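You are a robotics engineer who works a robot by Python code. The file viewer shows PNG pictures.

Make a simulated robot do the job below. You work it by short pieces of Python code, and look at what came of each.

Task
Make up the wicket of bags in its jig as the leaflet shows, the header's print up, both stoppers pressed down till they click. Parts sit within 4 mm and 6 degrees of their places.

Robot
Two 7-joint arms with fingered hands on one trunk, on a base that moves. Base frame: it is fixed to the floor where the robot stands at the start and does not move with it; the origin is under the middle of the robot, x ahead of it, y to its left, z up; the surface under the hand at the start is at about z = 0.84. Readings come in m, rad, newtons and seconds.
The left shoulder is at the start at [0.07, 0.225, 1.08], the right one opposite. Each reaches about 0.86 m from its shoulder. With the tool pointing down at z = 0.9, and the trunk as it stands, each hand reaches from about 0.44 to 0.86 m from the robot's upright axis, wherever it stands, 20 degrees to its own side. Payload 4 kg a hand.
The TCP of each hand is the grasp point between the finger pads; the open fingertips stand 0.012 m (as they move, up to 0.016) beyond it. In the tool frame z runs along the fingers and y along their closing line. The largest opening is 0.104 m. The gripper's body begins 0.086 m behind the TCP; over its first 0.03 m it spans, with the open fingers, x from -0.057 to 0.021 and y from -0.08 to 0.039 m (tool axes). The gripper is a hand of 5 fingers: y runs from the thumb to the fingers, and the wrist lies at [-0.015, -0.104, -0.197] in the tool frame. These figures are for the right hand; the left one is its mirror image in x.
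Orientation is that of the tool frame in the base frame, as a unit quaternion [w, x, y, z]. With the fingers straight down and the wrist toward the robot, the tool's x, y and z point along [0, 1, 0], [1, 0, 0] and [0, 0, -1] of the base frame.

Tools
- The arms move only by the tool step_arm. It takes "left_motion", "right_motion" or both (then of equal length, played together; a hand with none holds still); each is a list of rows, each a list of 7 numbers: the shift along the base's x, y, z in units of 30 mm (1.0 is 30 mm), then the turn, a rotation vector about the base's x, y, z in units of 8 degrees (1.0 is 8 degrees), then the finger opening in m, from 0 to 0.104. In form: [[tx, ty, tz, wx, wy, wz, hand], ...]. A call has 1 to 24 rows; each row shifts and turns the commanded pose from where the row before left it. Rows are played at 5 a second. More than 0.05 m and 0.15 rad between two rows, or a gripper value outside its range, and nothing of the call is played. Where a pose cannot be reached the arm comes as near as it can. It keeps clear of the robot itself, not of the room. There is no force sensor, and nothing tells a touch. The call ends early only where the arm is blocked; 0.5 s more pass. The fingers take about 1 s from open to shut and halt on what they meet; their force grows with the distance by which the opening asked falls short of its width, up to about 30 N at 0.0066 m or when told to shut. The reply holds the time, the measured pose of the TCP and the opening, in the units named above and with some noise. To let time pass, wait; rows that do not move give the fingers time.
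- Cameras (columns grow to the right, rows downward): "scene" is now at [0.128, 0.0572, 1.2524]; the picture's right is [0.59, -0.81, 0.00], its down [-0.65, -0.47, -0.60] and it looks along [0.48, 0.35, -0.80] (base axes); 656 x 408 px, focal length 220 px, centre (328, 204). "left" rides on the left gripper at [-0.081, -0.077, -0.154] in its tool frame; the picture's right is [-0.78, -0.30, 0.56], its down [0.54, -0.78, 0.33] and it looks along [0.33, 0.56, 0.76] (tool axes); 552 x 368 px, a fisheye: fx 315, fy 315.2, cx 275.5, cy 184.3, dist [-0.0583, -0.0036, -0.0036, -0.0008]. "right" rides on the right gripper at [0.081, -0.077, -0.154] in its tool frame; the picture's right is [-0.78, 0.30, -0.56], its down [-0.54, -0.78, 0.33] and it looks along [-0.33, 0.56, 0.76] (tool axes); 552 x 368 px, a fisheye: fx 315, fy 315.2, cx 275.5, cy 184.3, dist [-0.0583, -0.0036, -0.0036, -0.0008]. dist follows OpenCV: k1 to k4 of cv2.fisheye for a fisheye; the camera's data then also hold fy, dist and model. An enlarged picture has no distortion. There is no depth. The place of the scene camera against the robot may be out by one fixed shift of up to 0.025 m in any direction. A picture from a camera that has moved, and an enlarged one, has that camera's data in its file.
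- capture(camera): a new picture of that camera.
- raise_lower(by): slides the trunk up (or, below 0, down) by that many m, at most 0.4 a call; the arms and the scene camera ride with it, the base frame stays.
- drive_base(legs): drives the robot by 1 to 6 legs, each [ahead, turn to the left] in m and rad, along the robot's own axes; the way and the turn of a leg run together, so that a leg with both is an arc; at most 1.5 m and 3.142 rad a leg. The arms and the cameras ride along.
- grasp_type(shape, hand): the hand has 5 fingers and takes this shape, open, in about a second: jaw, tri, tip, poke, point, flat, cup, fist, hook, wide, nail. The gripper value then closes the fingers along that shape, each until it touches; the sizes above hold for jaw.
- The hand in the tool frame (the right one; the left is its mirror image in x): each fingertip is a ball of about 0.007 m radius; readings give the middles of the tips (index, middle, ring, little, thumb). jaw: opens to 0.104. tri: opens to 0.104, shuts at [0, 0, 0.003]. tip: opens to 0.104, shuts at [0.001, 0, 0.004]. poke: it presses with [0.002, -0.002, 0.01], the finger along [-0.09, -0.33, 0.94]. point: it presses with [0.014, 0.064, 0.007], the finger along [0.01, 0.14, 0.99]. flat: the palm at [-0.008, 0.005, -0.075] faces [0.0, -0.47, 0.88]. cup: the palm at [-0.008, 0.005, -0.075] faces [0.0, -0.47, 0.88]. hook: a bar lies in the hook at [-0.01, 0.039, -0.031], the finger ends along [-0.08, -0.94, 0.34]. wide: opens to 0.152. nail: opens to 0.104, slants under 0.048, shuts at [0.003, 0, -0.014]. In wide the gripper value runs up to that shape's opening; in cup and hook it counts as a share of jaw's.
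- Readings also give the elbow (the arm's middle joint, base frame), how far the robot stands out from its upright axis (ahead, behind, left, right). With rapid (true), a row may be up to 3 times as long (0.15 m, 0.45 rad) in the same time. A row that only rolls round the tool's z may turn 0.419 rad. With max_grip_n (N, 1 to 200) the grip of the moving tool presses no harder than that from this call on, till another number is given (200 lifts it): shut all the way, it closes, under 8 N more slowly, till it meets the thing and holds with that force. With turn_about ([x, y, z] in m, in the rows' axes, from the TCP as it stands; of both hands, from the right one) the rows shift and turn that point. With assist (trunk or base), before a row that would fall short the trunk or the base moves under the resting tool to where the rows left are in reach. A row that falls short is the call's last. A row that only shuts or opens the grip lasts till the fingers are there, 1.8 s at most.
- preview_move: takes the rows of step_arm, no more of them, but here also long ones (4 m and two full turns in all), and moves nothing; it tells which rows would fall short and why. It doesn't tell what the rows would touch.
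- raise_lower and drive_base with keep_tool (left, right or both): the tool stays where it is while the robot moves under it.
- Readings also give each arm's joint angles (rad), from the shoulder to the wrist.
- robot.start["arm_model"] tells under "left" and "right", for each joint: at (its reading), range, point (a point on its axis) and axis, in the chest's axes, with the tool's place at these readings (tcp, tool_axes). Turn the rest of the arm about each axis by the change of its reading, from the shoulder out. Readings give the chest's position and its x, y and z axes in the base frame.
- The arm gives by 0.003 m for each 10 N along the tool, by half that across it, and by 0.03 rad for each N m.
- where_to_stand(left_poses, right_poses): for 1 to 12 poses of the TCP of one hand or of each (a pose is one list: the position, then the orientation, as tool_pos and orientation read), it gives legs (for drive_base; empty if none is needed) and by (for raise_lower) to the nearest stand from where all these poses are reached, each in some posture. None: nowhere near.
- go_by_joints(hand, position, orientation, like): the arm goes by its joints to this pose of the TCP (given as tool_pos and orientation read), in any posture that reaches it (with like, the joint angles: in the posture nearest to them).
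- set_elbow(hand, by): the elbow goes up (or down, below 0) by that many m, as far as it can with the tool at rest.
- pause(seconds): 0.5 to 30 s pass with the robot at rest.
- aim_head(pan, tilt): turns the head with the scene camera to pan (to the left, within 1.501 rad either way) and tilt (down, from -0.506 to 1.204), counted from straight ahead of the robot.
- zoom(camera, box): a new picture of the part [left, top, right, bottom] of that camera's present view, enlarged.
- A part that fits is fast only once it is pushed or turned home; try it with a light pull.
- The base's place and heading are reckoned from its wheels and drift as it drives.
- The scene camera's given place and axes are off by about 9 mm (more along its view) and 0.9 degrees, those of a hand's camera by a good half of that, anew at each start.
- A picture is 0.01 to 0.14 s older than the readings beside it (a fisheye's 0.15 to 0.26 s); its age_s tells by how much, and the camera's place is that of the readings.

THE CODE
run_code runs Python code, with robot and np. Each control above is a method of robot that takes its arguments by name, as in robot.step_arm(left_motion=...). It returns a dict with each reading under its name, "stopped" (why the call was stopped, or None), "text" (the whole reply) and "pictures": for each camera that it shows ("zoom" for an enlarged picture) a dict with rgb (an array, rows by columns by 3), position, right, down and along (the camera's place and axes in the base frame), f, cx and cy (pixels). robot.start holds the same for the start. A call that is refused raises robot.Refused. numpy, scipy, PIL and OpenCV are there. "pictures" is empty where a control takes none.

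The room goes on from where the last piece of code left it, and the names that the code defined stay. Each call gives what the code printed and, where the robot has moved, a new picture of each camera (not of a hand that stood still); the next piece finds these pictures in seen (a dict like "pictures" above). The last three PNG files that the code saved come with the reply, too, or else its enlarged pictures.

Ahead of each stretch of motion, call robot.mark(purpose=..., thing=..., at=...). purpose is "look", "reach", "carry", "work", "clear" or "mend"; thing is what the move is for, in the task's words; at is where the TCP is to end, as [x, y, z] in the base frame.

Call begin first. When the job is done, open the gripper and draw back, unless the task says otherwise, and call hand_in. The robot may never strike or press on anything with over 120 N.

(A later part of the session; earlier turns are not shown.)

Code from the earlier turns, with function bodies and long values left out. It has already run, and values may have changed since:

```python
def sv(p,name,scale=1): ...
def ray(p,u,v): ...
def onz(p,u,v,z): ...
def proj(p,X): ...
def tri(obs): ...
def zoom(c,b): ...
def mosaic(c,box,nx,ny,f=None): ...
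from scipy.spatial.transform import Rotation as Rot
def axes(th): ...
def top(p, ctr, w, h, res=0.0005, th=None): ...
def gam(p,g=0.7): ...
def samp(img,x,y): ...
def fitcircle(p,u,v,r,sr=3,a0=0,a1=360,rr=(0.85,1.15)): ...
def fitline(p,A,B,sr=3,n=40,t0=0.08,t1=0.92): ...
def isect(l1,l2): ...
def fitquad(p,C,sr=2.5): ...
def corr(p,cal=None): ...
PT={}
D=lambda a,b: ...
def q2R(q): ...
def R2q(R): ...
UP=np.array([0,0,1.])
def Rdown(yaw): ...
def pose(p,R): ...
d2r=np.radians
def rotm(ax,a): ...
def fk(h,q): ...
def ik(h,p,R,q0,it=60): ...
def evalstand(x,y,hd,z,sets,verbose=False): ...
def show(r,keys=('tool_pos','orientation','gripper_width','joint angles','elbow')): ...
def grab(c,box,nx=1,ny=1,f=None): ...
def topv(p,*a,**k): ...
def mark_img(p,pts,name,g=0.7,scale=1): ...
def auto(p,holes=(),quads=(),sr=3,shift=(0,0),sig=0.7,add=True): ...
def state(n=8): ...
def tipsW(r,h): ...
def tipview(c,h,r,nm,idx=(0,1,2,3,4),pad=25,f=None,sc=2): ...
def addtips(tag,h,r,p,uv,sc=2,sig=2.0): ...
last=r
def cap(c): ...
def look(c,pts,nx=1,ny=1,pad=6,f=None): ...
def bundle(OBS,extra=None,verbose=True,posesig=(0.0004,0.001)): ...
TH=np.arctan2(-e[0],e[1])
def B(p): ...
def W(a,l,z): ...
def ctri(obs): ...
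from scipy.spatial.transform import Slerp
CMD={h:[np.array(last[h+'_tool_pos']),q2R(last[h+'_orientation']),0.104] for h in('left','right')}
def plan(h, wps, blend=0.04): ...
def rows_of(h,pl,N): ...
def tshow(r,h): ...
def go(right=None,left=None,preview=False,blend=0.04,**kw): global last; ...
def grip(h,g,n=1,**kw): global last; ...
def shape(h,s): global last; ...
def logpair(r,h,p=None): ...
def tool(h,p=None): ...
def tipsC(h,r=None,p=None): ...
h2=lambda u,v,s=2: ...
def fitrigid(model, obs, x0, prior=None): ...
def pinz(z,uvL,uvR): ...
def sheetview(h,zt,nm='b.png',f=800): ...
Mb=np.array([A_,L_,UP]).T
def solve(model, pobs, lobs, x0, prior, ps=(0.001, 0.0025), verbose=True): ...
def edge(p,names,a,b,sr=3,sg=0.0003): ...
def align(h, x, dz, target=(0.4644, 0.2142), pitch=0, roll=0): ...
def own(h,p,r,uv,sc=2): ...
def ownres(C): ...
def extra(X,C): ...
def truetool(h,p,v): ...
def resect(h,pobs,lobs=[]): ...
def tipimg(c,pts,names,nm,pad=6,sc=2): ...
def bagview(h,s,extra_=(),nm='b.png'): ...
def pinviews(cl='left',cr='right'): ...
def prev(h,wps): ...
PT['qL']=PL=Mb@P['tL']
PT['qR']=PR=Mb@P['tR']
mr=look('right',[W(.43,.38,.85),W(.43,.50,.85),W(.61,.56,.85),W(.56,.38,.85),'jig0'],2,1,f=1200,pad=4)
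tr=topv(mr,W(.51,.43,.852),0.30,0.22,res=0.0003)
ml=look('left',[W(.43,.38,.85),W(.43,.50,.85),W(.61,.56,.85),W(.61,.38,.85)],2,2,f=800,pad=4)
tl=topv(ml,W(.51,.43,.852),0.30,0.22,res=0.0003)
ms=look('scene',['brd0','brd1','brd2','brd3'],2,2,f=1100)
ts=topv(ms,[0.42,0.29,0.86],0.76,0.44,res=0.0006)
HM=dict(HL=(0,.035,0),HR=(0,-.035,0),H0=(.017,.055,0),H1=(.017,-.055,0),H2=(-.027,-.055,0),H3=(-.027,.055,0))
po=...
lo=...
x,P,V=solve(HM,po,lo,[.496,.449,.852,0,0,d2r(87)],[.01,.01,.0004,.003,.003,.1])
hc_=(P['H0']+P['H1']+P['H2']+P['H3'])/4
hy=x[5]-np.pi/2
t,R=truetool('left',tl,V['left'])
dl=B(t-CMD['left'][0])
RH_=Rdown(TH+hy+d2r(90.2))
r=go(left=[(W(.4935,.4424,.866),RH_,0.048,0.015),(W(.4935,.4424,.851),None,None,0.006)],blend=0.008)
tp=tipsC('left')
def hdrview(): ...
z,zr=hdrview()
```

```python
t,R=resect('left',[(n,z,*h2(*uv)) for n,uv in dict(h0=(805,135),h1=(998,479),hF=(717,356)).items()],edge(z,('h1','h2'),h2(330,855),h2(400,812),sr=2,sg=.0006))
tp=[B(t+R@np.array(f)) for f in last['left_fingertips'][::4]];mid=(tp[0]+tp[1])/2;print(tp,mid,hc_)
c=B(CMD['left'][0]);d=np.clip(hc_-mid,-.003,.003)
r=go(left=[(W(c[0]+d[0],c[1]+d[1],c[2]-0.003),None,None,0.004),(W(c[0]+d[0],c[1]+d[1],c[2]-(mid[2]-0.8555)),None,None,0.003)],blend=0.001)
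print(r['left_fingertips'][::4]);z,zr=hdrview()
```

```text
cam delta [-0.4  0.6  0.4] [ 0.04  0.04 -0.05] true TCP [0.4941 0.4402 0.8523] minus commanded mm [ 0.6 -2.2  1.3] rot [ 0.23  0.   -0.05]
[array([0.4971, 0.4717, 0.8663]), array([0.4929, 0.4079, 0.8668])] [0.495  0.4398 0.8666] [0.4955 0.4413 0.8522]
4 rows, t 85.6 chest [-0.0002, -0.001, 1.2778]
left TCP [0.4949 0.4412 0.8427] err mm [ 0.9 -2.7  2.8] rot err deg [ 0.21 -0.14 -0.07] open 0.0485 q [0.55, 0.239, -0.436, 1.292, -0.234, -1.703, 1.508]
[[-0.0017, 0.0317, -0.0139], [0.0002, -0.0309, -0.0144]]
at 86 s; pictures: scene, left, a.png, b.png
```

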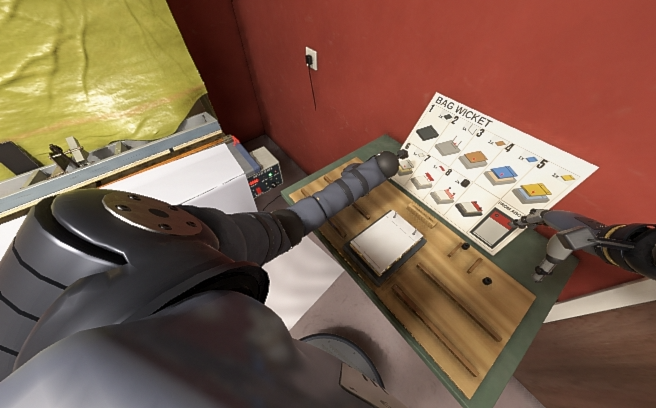

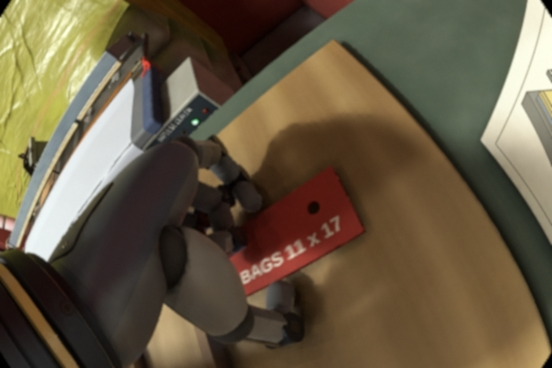

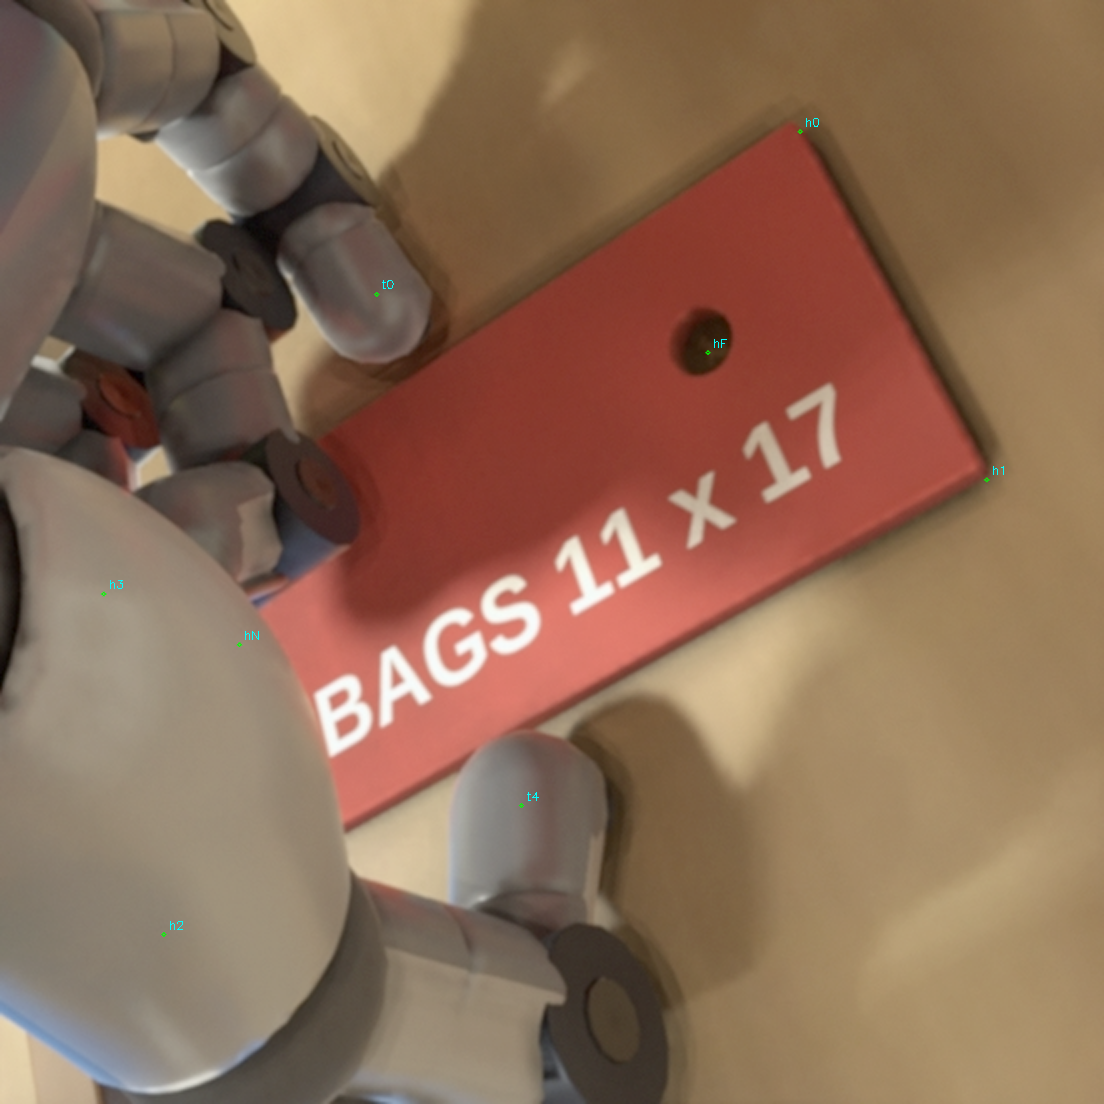

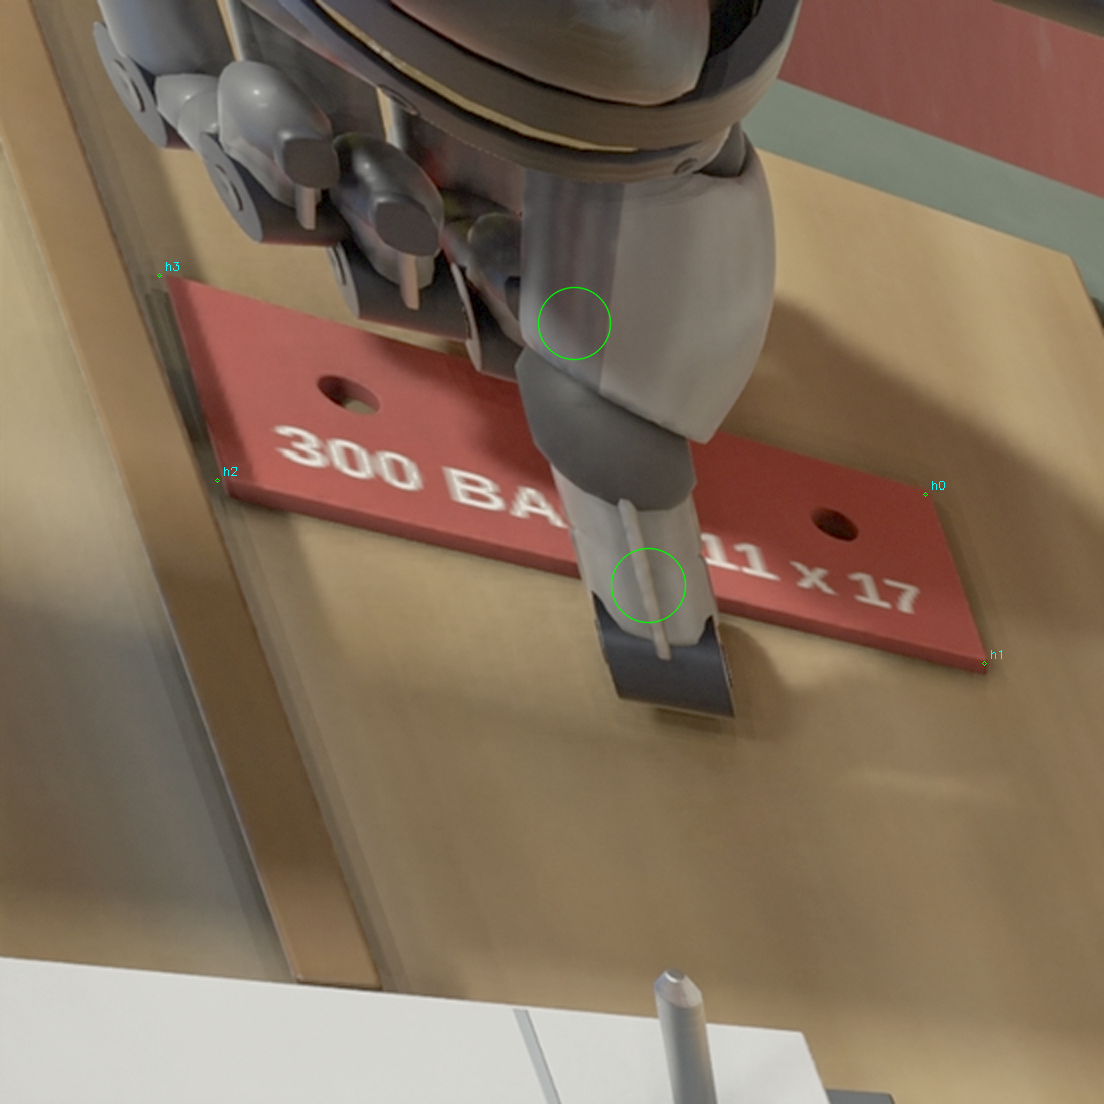

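```python
r=grip('left',0.0,max_grip_n=5)
robot.mark(purpose='carry',thing='header',at=W(.46,.215,.895).tolist())
c=B(CMD['left'][0])
r=go(left=[(W(c[0],c[1],c[2]+.026),None,None,0.008)])
print(r['left_fingertips'][::4]);z,zr=hdrview()
```

```text
stopped None
left TCP [0.4957 0.4435 0.8425] err mm [ 1.8 -0.4  2.6] rot err deg [ 0.32 -0.27  0.05] open 0.0406 q [0.55, 0.239, -0.438, 1.292, -0.237, -1.702, 1.51]
  tips [[-0.0021, 0.0268, -0.0138], [0.0096, -0.004, -0.0468], [0.0248, -0.0062, -0.0554], [0.036, -0.0085, -0.0618], [-0.0015, -0.0265, -0.0144]]
4 rows, t 87.5 chest [0.0, -0.0001, 1.277]
left TCP [0.4936 0.4418 0.8675] err mm [-0.4 -2.1  1.6] rot err deg [ 0.11 -0.01 -0.07] open 0.0382 q [0.564, 0.246, -0.428, 1.354, -0.232, -1.77, 1.475]
[[-0.0015, 0.0272, -0.0143], [-0.0015, -0.0265, -0.0144]]
at 88 s; pictures: scene, left, a.png, b.png
```

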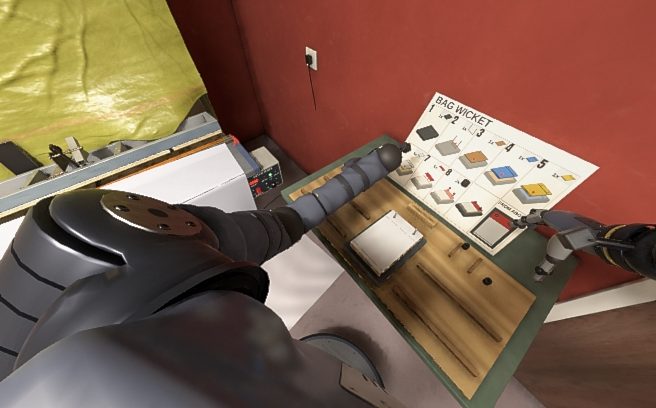

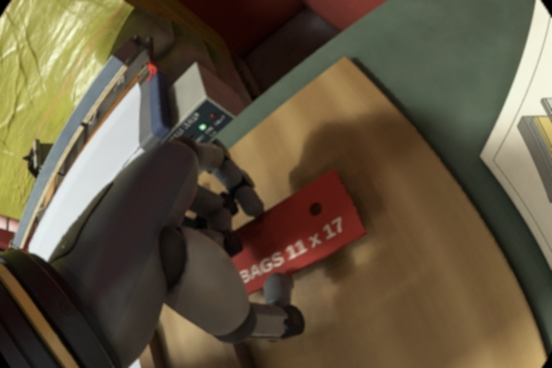

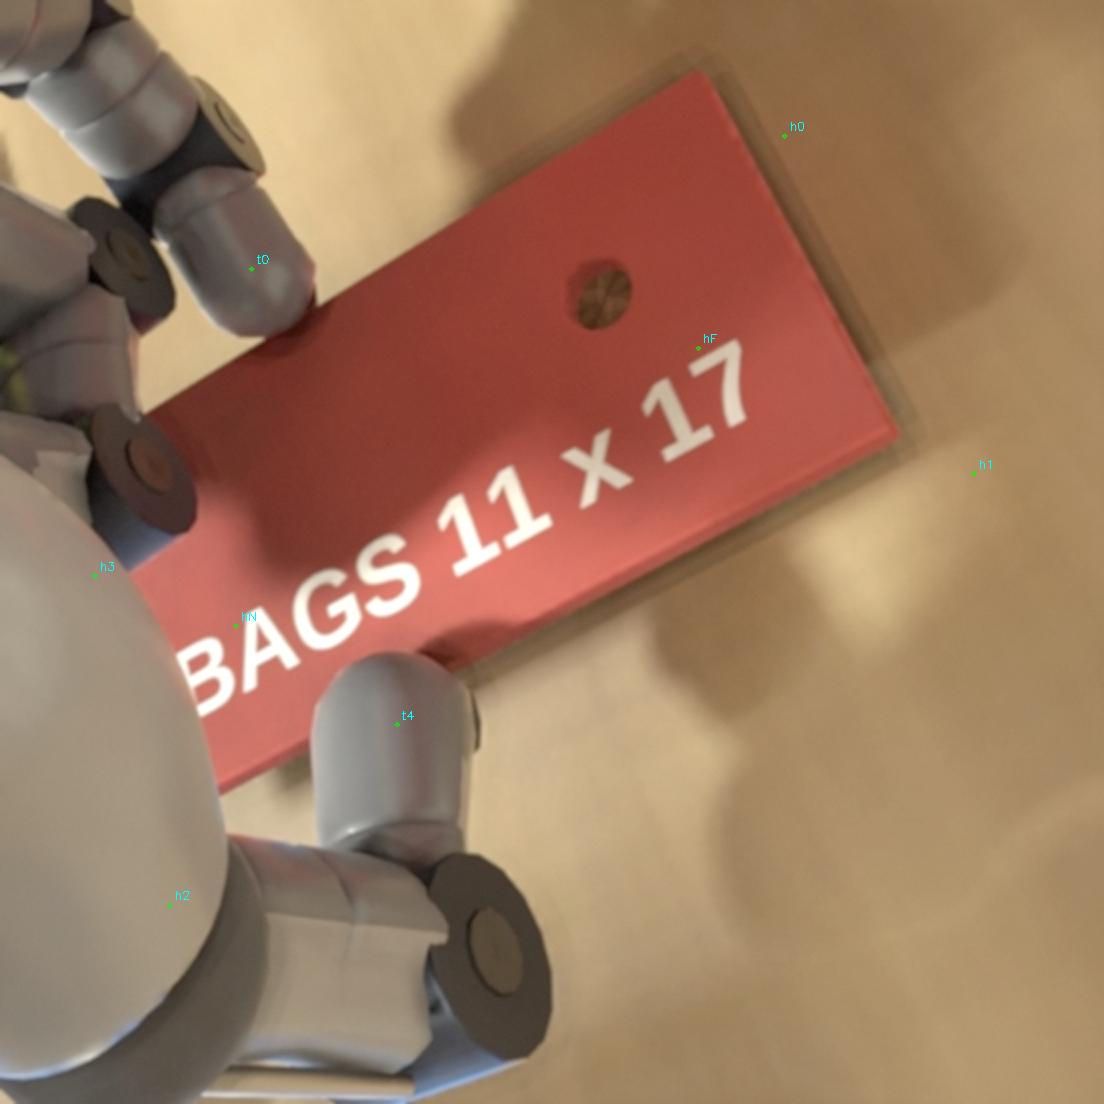

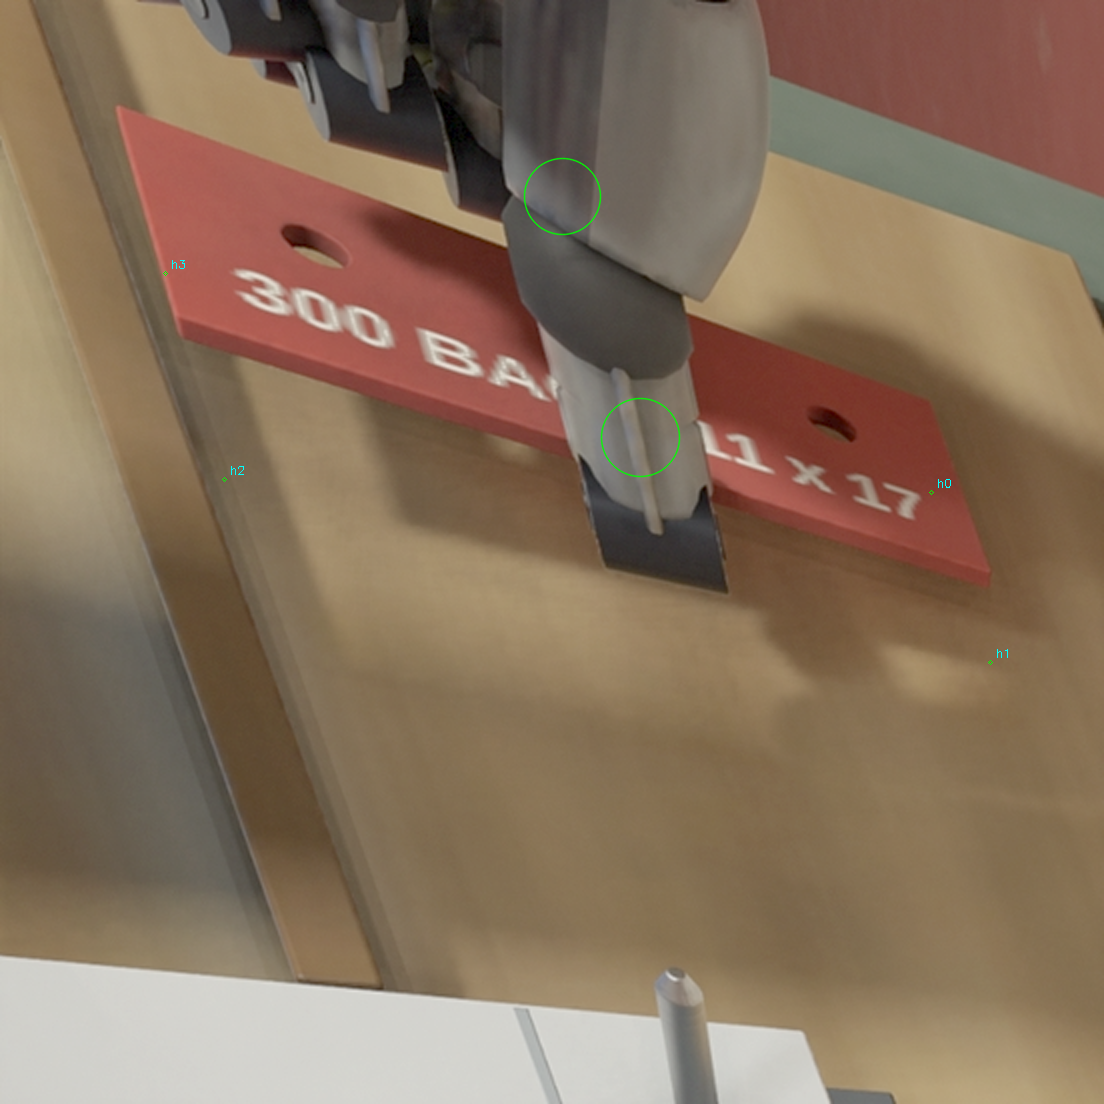

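```python
PT['rl']=onz(corr(zr),*h2(1070,255),0.848)
po=[('HL',zr,*h2(315,246)),('HR',zr,*h2(831,424)),('H0',zr,*h2(116,105)),('H3',zr,*h2(179,319)),('H2',zr,*h2(991,572)),('H1',zr,*h2(930,400)),('qL',zr,*h2(675,974),.0005),('brd0',zr,*h2(1070,255),.0007),
    ('HR',z,*h2(599,293)),('H1',z,*h2(698,70)),('H2',z,*h2(892,428),.0005)]
lo=edge(z,('H0','H1'),h2(330,300),h2(680,80),sr=2)+edge(z,('H0','H1'),h2(150,411),h2(255,346),sr=2)
x,P,V=solve(HM,po,lo,[.4957,.4463,.876,0,0,d2r(87.5)],[.01,.01,.01,.2,.2,.1]);print(P)
t,R=truetool('left',z,V['left']);print(B(t),1000*B(t-CMD['left'][0]))
Rh=Mb@Rot.from_rotvec(x[3:6]).as_matrix();print('header axes in board frame\n',Mb.T@Rh)
print('in tool',R.T@(Mb@x[:3]-t))
```

```text
pose [0.4963 0.4463 0.8742] rot(a,l,z) deg [ 2.18  2.87 87.59] [] sd [0.5 1.  0.9] [0.45 0.45 0.31]
 res(sig) HL/r:0.3,0.7 HR/r:-0.2,-0.0 H0/r:-0.1,-0.1 H3/r:-0.3,-0.6 H2/r:0.3,-0.0 H1/r:-0.4,-0.3 qL/r:0.9,0.3 brd0/r:0.2,0.6 HR/l:0.0,-0.0 H1/l:-0.2,0.4 H2/l:-0.5,0.1 H0-H1/l:0.1 H0-H1/l:0.5 H0-H1/l:0.2 H0-H1/l:0.0
 cam right [ 0.3 -0.7 -0.1] [ 0.01 -0.03 -0.05]
 cam left [ 1.3 -0.9 -1.1] [-0.09 -0.09 -0.  ]
{'HL': array([0.4613, 0.4477, 0.8761]), 'HR': array([0.5312, 0.4448, 0.8722]), 'H0': array([0.4421, 0.4655, 0.8771]), 'H1': array([0.5518, 0.4609, 0.8709]), 'H2': array([0.55  , 0.417 , 0.8713]), 'H3': array([0.4403, 0.4216, 0.8775])}
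[0.4963 0.4401 0.8674] [ 2.3706 -3.8114  1.482 ]
header axes in board frame
 [[ 0.0414 -0.9975  0.0566]
 [ 0.9991  0.0418  0.0065]
 [-0.0089  0.0563  0.9984]]
in tool [ 0.0003  0.0062 -0.0067]
at 88 s; pictures: none, as the robot has not moved
```

```python
def place_pose(h,x,target):
    Rh=Rot.from_rotvec(x[3:6]).as_matrix();Rc=Mb@Rh.T@Mb.T;o=Mb@x[:3]
    return W(*target)+Rc@(CMD[h][0]-o),Rc@CMD[h][1]
pp,Rp=place_pose('left',x,(.4642,.2153,.9445))
c=B(CMD['left'][0]);Rm=Slerp([0,1],Rot.from_matrix([CMD['left'][1],Rp]))(0.15).as_matrix()
wp=[(W(c[0]-.003,c[1]-.02,.945),Rm,None,0.02),(pp+0.012*UP,Rp,None,0.028),(pp,None,None,0.007)]
print(B(pp));t_=go(left=wp,preview=True,blend=0.03);assert 'every row' in t_
r=go(left=wp,blend=0.03)
print(r['left_fingertips'][::4])
def hviews(zt):
    C=[W(.485,.275,zt),W(.485,.155,zt),W(.43,.155,zt),W(.43,.275,zt)];N=('jig0','jig1','qL','qR')
    zl=look('left',C+['jig0','jig1'],pad=10);mark_img(zl,{n:proj(corr(zl),PT[n]) for n in N},'a.png',scale=2)
    zr=look('right',C+['jig0','jig1'],pad=8);mark_img(zr,{n:proj(corr(zr),PT[n]) for n in N},'b.png',scale=2)
    zs=look('scene',C+['jig0','jig1'],pad=8);mark_img(zs,{n:proj(corr(zs),PT[n]) for n in N},'c.png',scale=2)
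    return zl,zr,zs
zl,zr,zs=hviews(.9445)
```

```text
[0.4618 0.217  0.9362]
21 rows: every row is in reach
left fingertips at the last pose, as now bent (base frame): [[0.441, 0.303, 0.951], [0.409, 0.309, 0.992], [0.403, 0.325, 0.998], [0.4, 0.337, 1.004], [0.388, 0.293, 0.952]]
21 rows, t 92.2 chest [-0.0001, -0.0001, 1.2769]
left TCP [0.4622 0.2164 0.9357] err mm [ 0.4 -0.7 -0.5] rot err deg [ 0.07 -0.19 -0.44] open 0.0378 q [0.447, 0.431, -0.679, 2.009, 0.354, -1.443, 0.572]
[[-0.0022, 0.0274, -0.0143], [-0.0015, -0.0265, -0.0144]]
at 92 s; pictures: scene, left, a.png, b.png, c.png
```

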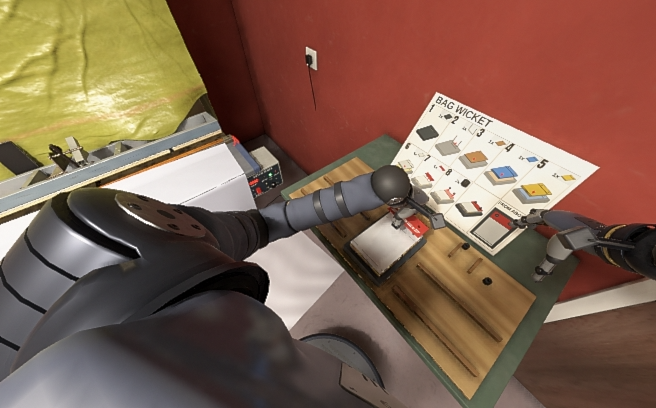

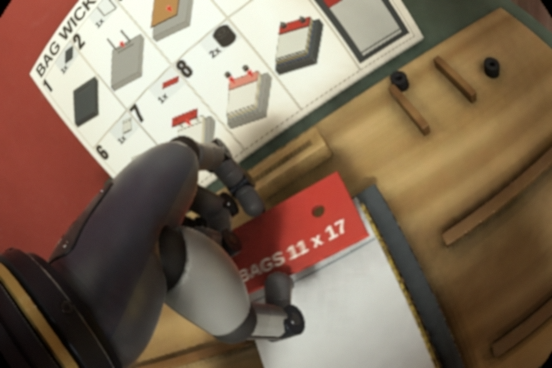

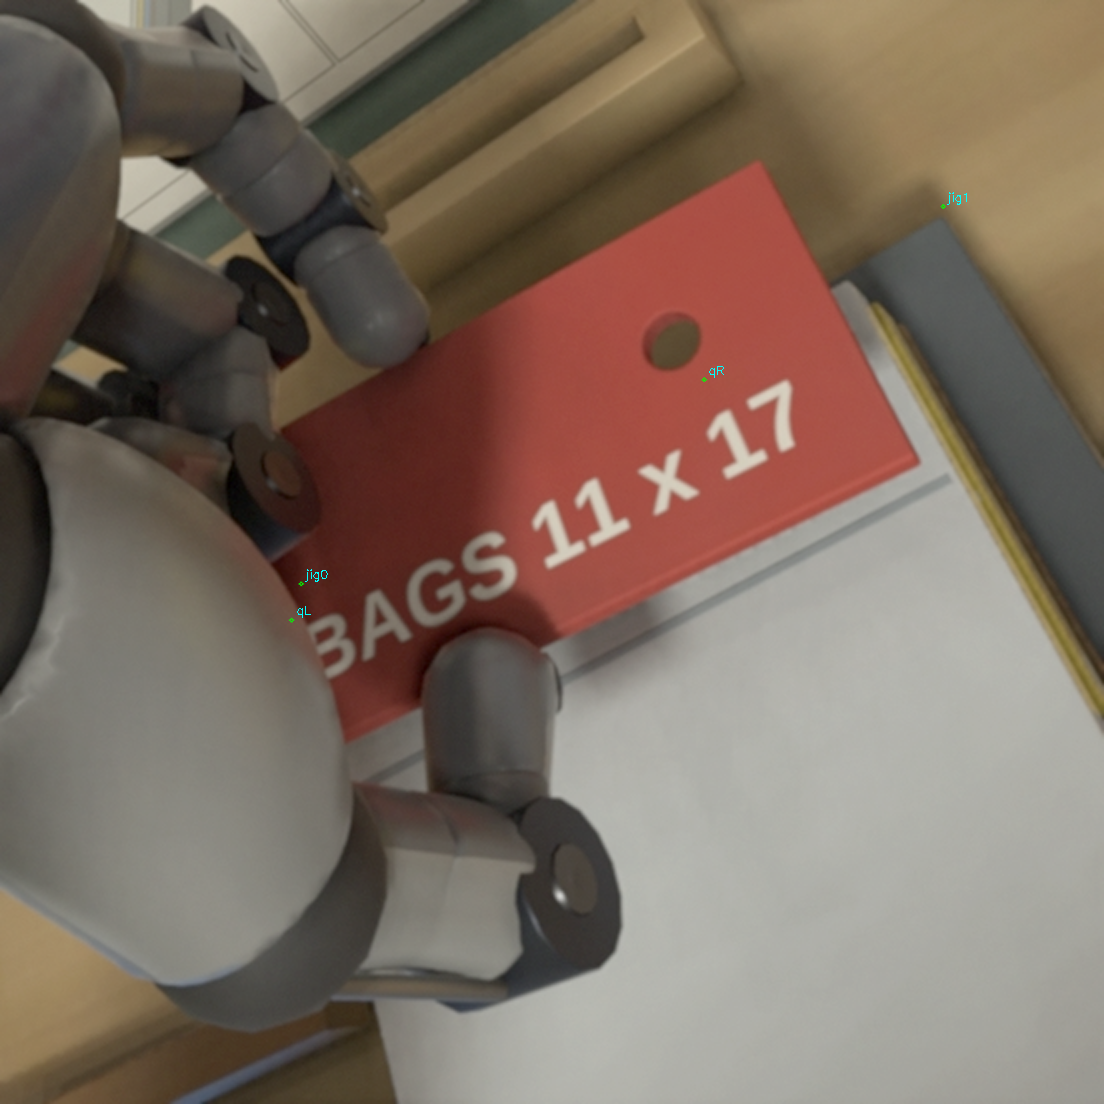

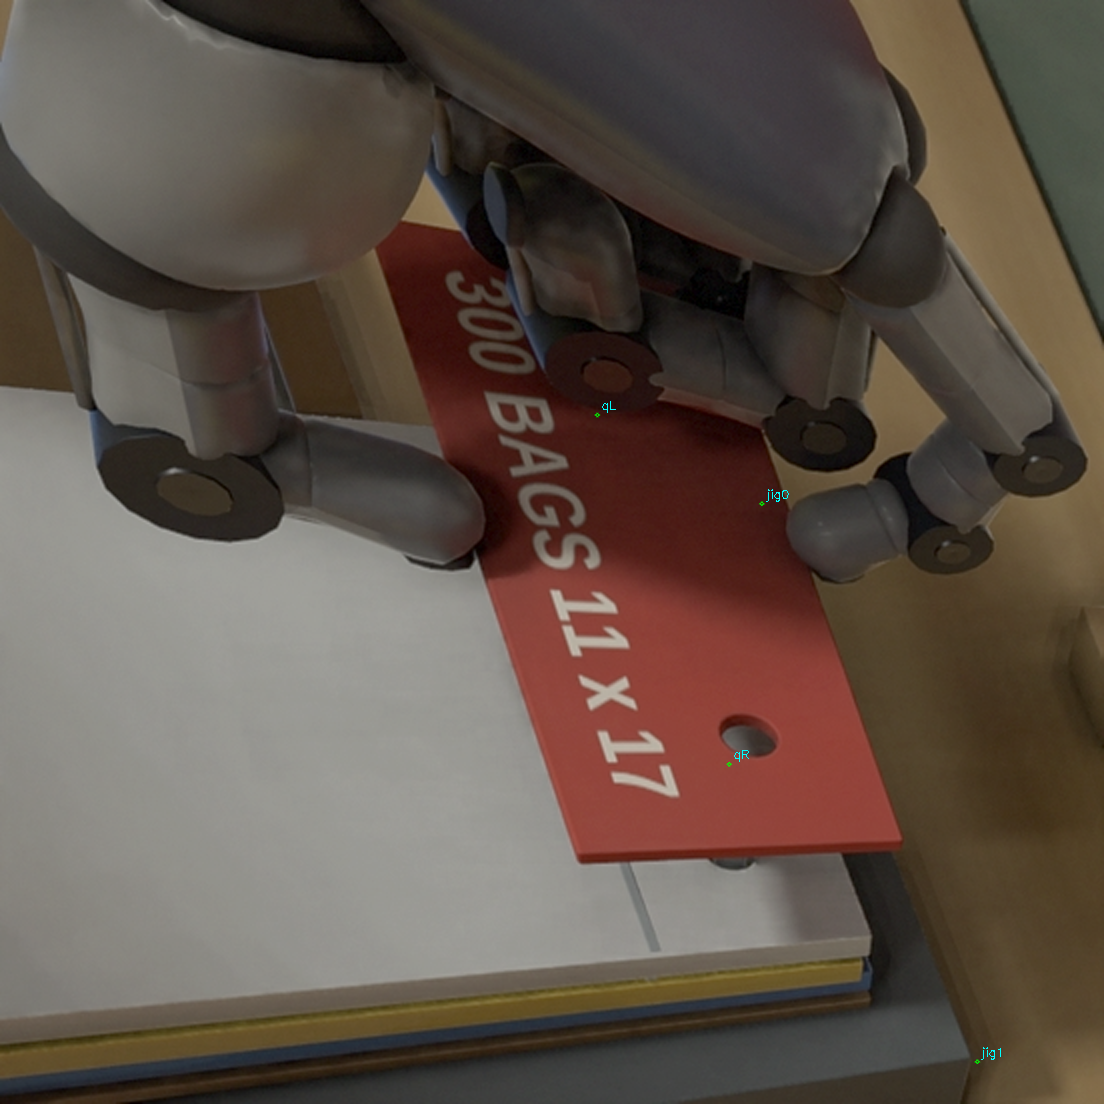

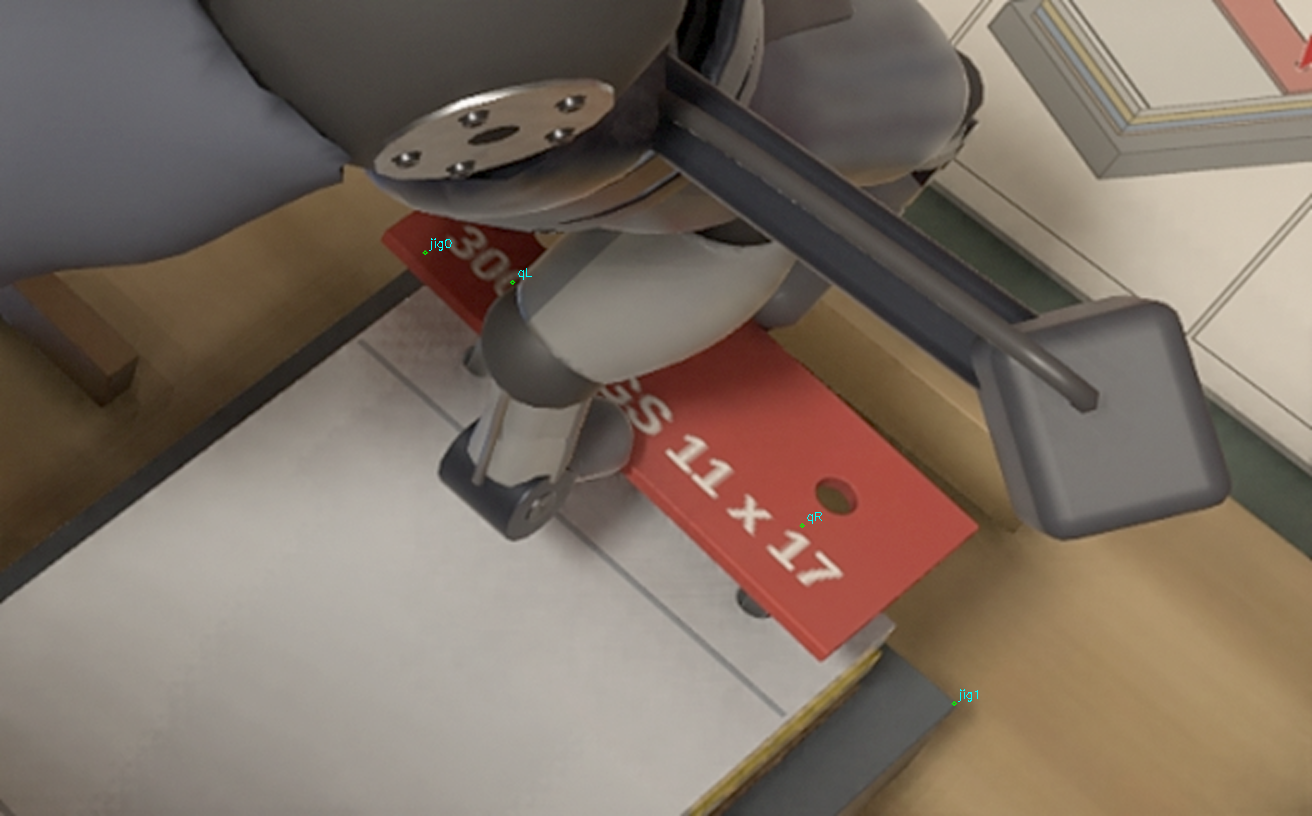

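```python
for n,v in dict(WS1=(.4821,.1603,.9042),WS0=(.4822,.2703,.904),WS2=(.3121,.1604,.9035),WS3=(.3122,.2704,.9035)).items(): PT[n]=W(*v)
po=[('HR',zl,*h2(671,341)),('H1',zl,*h2(758,161)),('H2',zl,*h2(914,453),.0005),('jig1',zl,*h2(941,217)),('WS1',zl,*h2(846,281),.0005),
 ('HR',zr,*h2(748,735)),('H1',zr,*h2(902,840)),('H2',zr,*h2(579,854)),('jig1',zr,*h2(969,1057),.0005),('WS1',zr,*h2(871,934)),
 ('HR',zs,*h2(836,495)),('H1',zs,*h2(979,526)),('H2',zs,*h2(824,655),.0005),('H3',zs,*h2(383,234),.0005),('jig1',zs,*h2(955,704)),('WS1',zs,*h2(896,626))]
lo=edge(zl,('H0','H1'),h2(440,337),h2(745,168),sr=2)+edge(zl,('H0','H1'),h2(290,424),h2(375,375),sr=2)+edge(zr,('H2','H3'),h2(385,280),h2(435,425),sr=2)+edge(zr,('H2','H3'),h2(495,600),h2(572,835),sr=2)+edge(zr,('WS0','WS3'),h2(5,386),h2(70,391),sr=2)
x,P,V=solve(HM,po,lo,[.4642,.2153,.9445,0,0,0],[.01,.01,.01,.2,.2,.1]);print(P);print(B(PL),B(PR))
```

```text
pose [0.4688 0.2141 0.9439] rot(a,l,z) deg [ 4.01 -0.06 -0.79] [] sd [0.4 0.2 0.6] [0.5  0.73 0.23]
 res(sig) HR/l:-0.2,0.1 H1/l:-0.0,0.0 H2/l:-0.5,-0.7 jig1/l:0.3,1.0 WS1/l:0.8,0.7 HR/r:-0.3,0.4 H1/r:-0.5,0.7 H2/r:-0.0,-1.0 jig1/r:-0.0,0.1 WS1/r:1.2,-1.1 HR/s:0.5,-0.6 H1/s:0.6,0.4 H2/s:0.9,0.2 H3/s:-0.6,-0.0 jig1/s:-0.1,-0.1 WS1/s:-1.2,0.2 H0-H1/l:0.4 H0-H1/l:0.6 H0-H1/l:-0.1 H0-H1/l:0.0 H2-H3/r:-0.2 H2-H3/r:0.0 H2-H3/r:0.6 H2-H3/r:0.7 WS0-WS3/r:0.1 WS0-WS3/r:0.1
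 cam left [ 0.5 -0.7  0.2] [-0.1  -0.14 -0.02]
 cam right [ 0.8 -0.7  0.1] [-0.07 -0.02 -0.08]
 cam scene [-0.1 -0.1  0.1] [ 0.03 -0.    0.01]
{'HL': array([0.4692, 0.249 , 0.9464]), 'HR': array([0.4683, 0.1791, 0.9415]), 'H0': array([0.4865, 0.2687, 0.9478]), 'H1': array([0.485 , 0.159 , 0.9401]), 'H2': array([0.441 , 0.1596, 0.9401]), 'H3': array([0.4425, 0.2693, 0.9478])}
[0.4641 0.2503 0.9332] [0.4643 0.1803 0.9334]
at 92 s; pictures: none, as the robot has not moved
```

```python
p1,R1=align('left',x,-0.001,(.4642,.2151));p2,_=align('left',x,-0.019,(.4642,.2151))
r=go(left=[(p1,R1,None,0.004),(p2,None,None,0.004)],blend=0.001)
print(r['left_fingertips'][::4])
zl,zr,zs=hviews(.926)
```

```text
6 rows, t 93.8 chest [-0.0001, -0.0001, 1.2769]
left TCP [0.4578 0.2178 0.9163] err mm [ 0.6 -0.2 -0.9] rot err deg [ 0.16 -0.08 -0.17] open 0.038 q [0.407, 0.436, -0.688, 1.993, 0.319, -1.398, 0.585]
[[-0.0022, 0.0274, -0.0143], [-0.0017, -0.0278, -0.0148]]
at 94 s; pictures: scene, left, a.png, b.png, c.png
```

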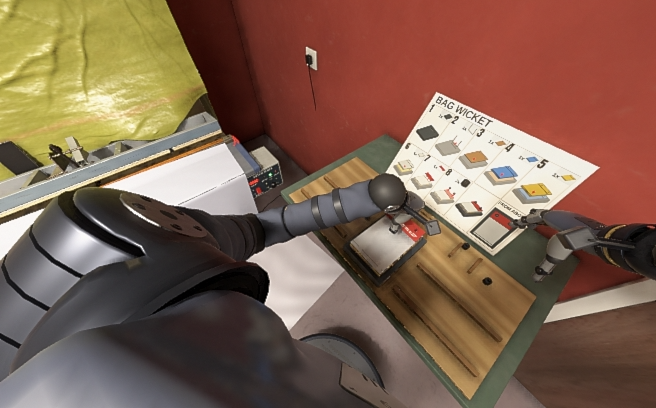

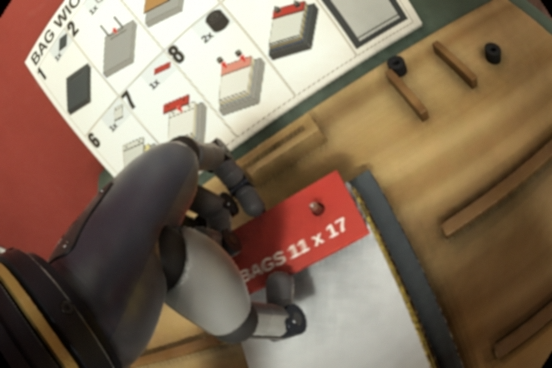

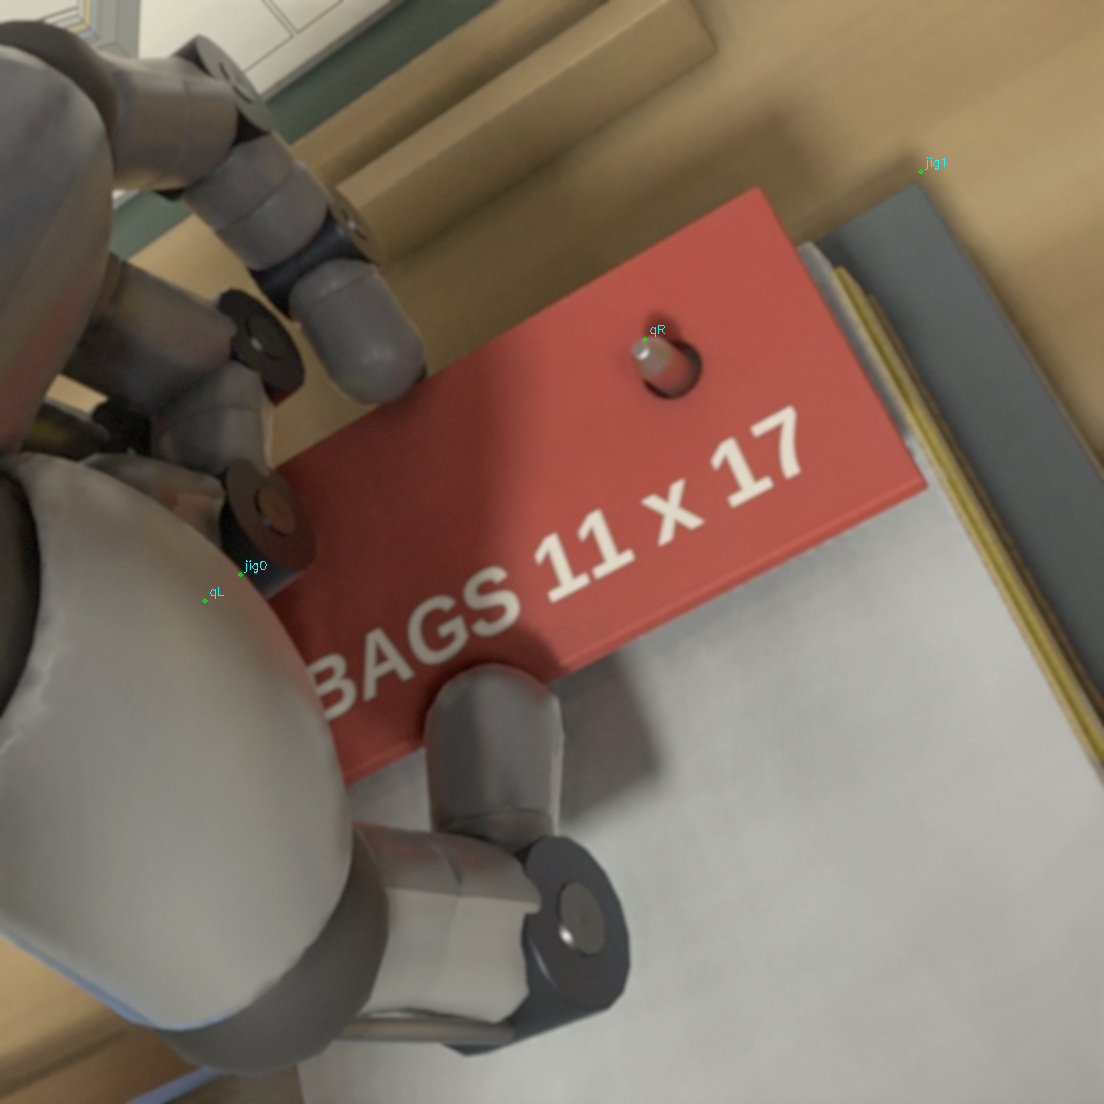

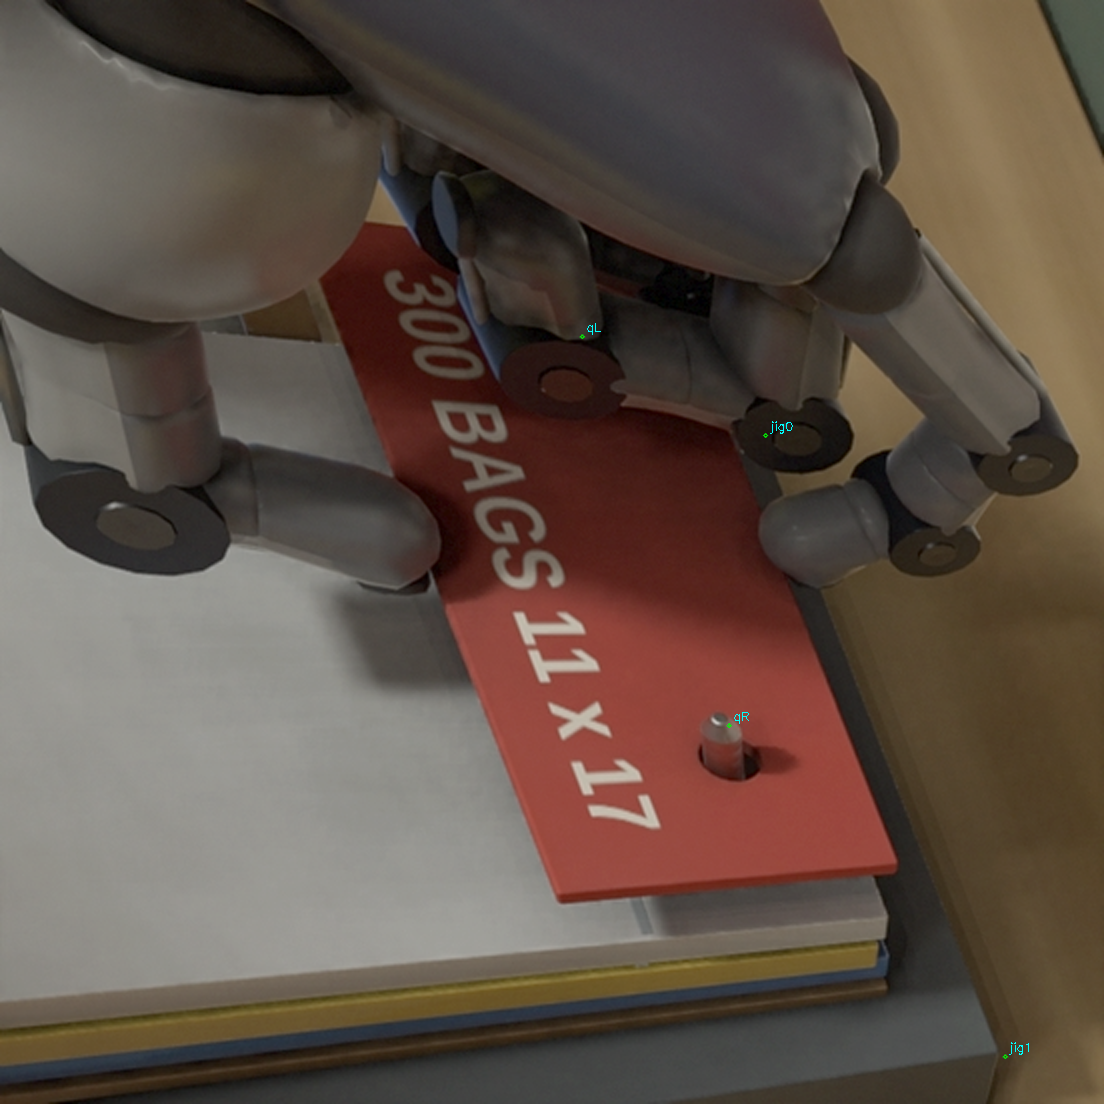

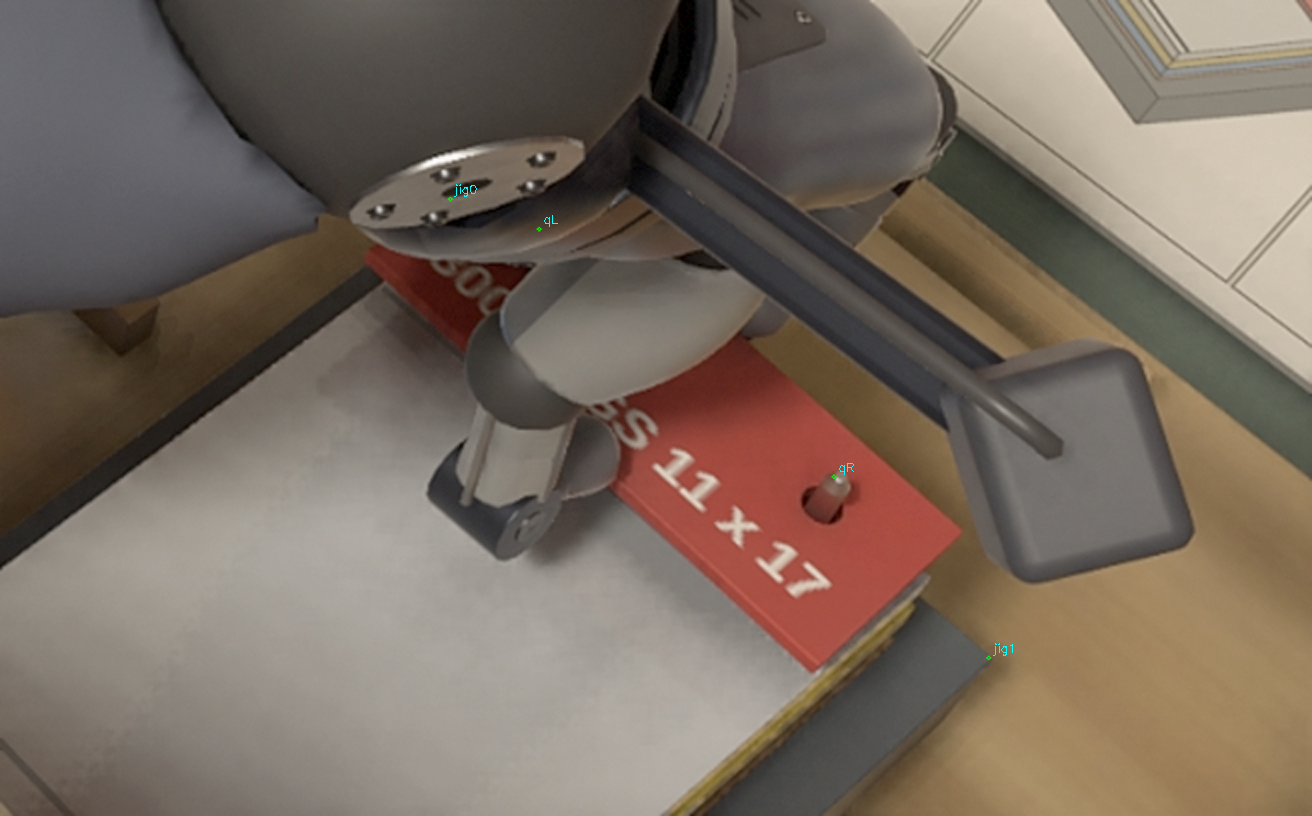

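```python
po=[('HR',zl,*h2(672,368),.0005),('H1',zl,*h2(757,185)),('H2',zl,*h2(923,480),.0005),('jig1',zl,*h2(918,182)),('WS1',zl,*h2(809,240),.0005),
 ('HR',zr,*h2(729,758),.0005),('H1',zr,*h2(897,865)),('H2',zr,*h2(559,894)),('jig1',zr,*h2(996,1052),.0005),('WS1',zr,*h2(887,916)),
 ('HR',zs,*h2(822,504),.0005),('H1',zs,*h2(962,532)),('H2',zs,*h2(816,666),.0005),('H3',zs,*h2(364,255),.0005),('jig1',zs,*h2(989,658)),('WS1',zs,*h2(931,578))]
lo=edge(zl,('H0','H1'),h2(440,366),h2(745,192),sr=2)+edge(zl,('H0','H1'),h2(285,460),h2(370,412),sr=2)+edge(zr,('H2','H3'),h2(324,295),h2(385,465),sr=2)+edge(zr,('H2','H3'),h2(450,615),h2(552,875),sr=2)
x,P,V=solve(HM,po,lo,[.4642,.2153,.925,0,0,0],[.01,.01,.01,.2,.2,.1]);print(P)
```

```text
pose [0.4647 0.2151 0.925 ] rot(a,l,z) deg [4.07 0.16 1.32] [] sd [0.4 0.3 0.7] [0.54 0.78 0.24]
 res(sig) HR/l:0.2,-0.1 H1/l:0.3,-0.2 H2/l:-0.0,0.4 jig1/l:-0.2,1.4 WS1/l:0.1,0.4 HR/r:0.3,0.2 H1/r:-0.7,0.5 H2/r:0.5,-1.5 jig1/r:-0.2,0.5 WS1/r:0.3,-0.4 HR/s:-0.1,-0.6 H1/s:-0.3,1.1 H2/s:0.5,-0.1 H3/s:-0.9,0.6 jig1/s:1.0,-0.1 WS1/s:-0.6,-1.0 H0-H1/l:0.5 H0-H1/l:0.4 H0-H1/l:0.1 H0-H1/l:0.3 H2-H3/r:-0.0 H2-H3/r:0.3 H2-H3/r:0.4 H2-H3/r:0.4
 cam left [ 0.6 -1.  -0.3] [-0.1  -0.1   0.04]
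 cam right [ 0.5 -0.7 -0.1] [-0.07 -0.07 -0.05]
 cam scene [-0.1  0.2  0.4] [ 0.04  0.01 -0.03]
{'HL': array([0.4639, 0.25  , 0.9275]), 'HR': array([0.4655, 0.1802, 0.9225]), 'H0': array([0.4805, 0.2703, 0.9289]), 'H1': array([0.483 , 0.1606, 0.9211]), 'H2': array([0.439 , 0.1596, 0.9212]), 'H3': array([0.4365, 0.2693, 0.929 ])}
at 94 s; pictures: none, as the robot has not moved
```

```python
c=B(CMD['left'][0]);Rn=rotm(UP,d2r(-0.8))@CMD['left'][1]
r=go(left=[(W(c[0]+.0003,c[1],c[2]-.0152),Rn,None,0.005)])
robot.mark(purpose='clear',thing='header',at=W(.45,.42,.99).tolist())
r=grip('left',0.048)
r=go(left=[(W(c[0],c[1],.955),None,0.048,0.02),(W(.45,.42,.99),Rdown(TH+d2r(-25)),0.048)],blend=0.025)
zl,zr,zs=hviews(.915)
```

```text
4 rows, t 95.0 chest [-0.0001, -0.0002, 1.2769]
left TCP [0.4586 0.2146 0.9013] err mm [ 1.1 -3.4 -0.7] rot err deg [ 0.16 -0.1   0.06] open 0.038 q [0.386, 0.436, -0.698, 1.965, 0.307, -1.353, 0.576]
stopped None
left TCP [0.4585 0.2147 0.9018] err mm [ 1.  -3.3 -0.2] rot err deg [ 0.16 -0.1   0.06] open 0.048 q [0.386, 0.438, -0.698, 1.967, 0.307, -1.354, 0.576]
  tips [[-0.0008, 0.0306, -0.0139], [0.0092, -0.0036, -0.0476], [0.0248, -0.0084, -0.0579], [0.0373, -0.0088, -0.0627], [-0.0009, -0.0332, -0.0148]]
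10 rows, t 98.8 chest [0.0, 0.0, 1.2773]
left TCP [0.4498 0.4187 0.9894] err mm [-0.2 -1.3 -0.6] rot err deg [-0.26 -0.    0.17] open 0.048 q [0.534, 0.871, -0.403, 1.765, 1.189, -1.265, -0.274]
at 99 s; pictures: scene, left, a.png, b.png, c.png
```

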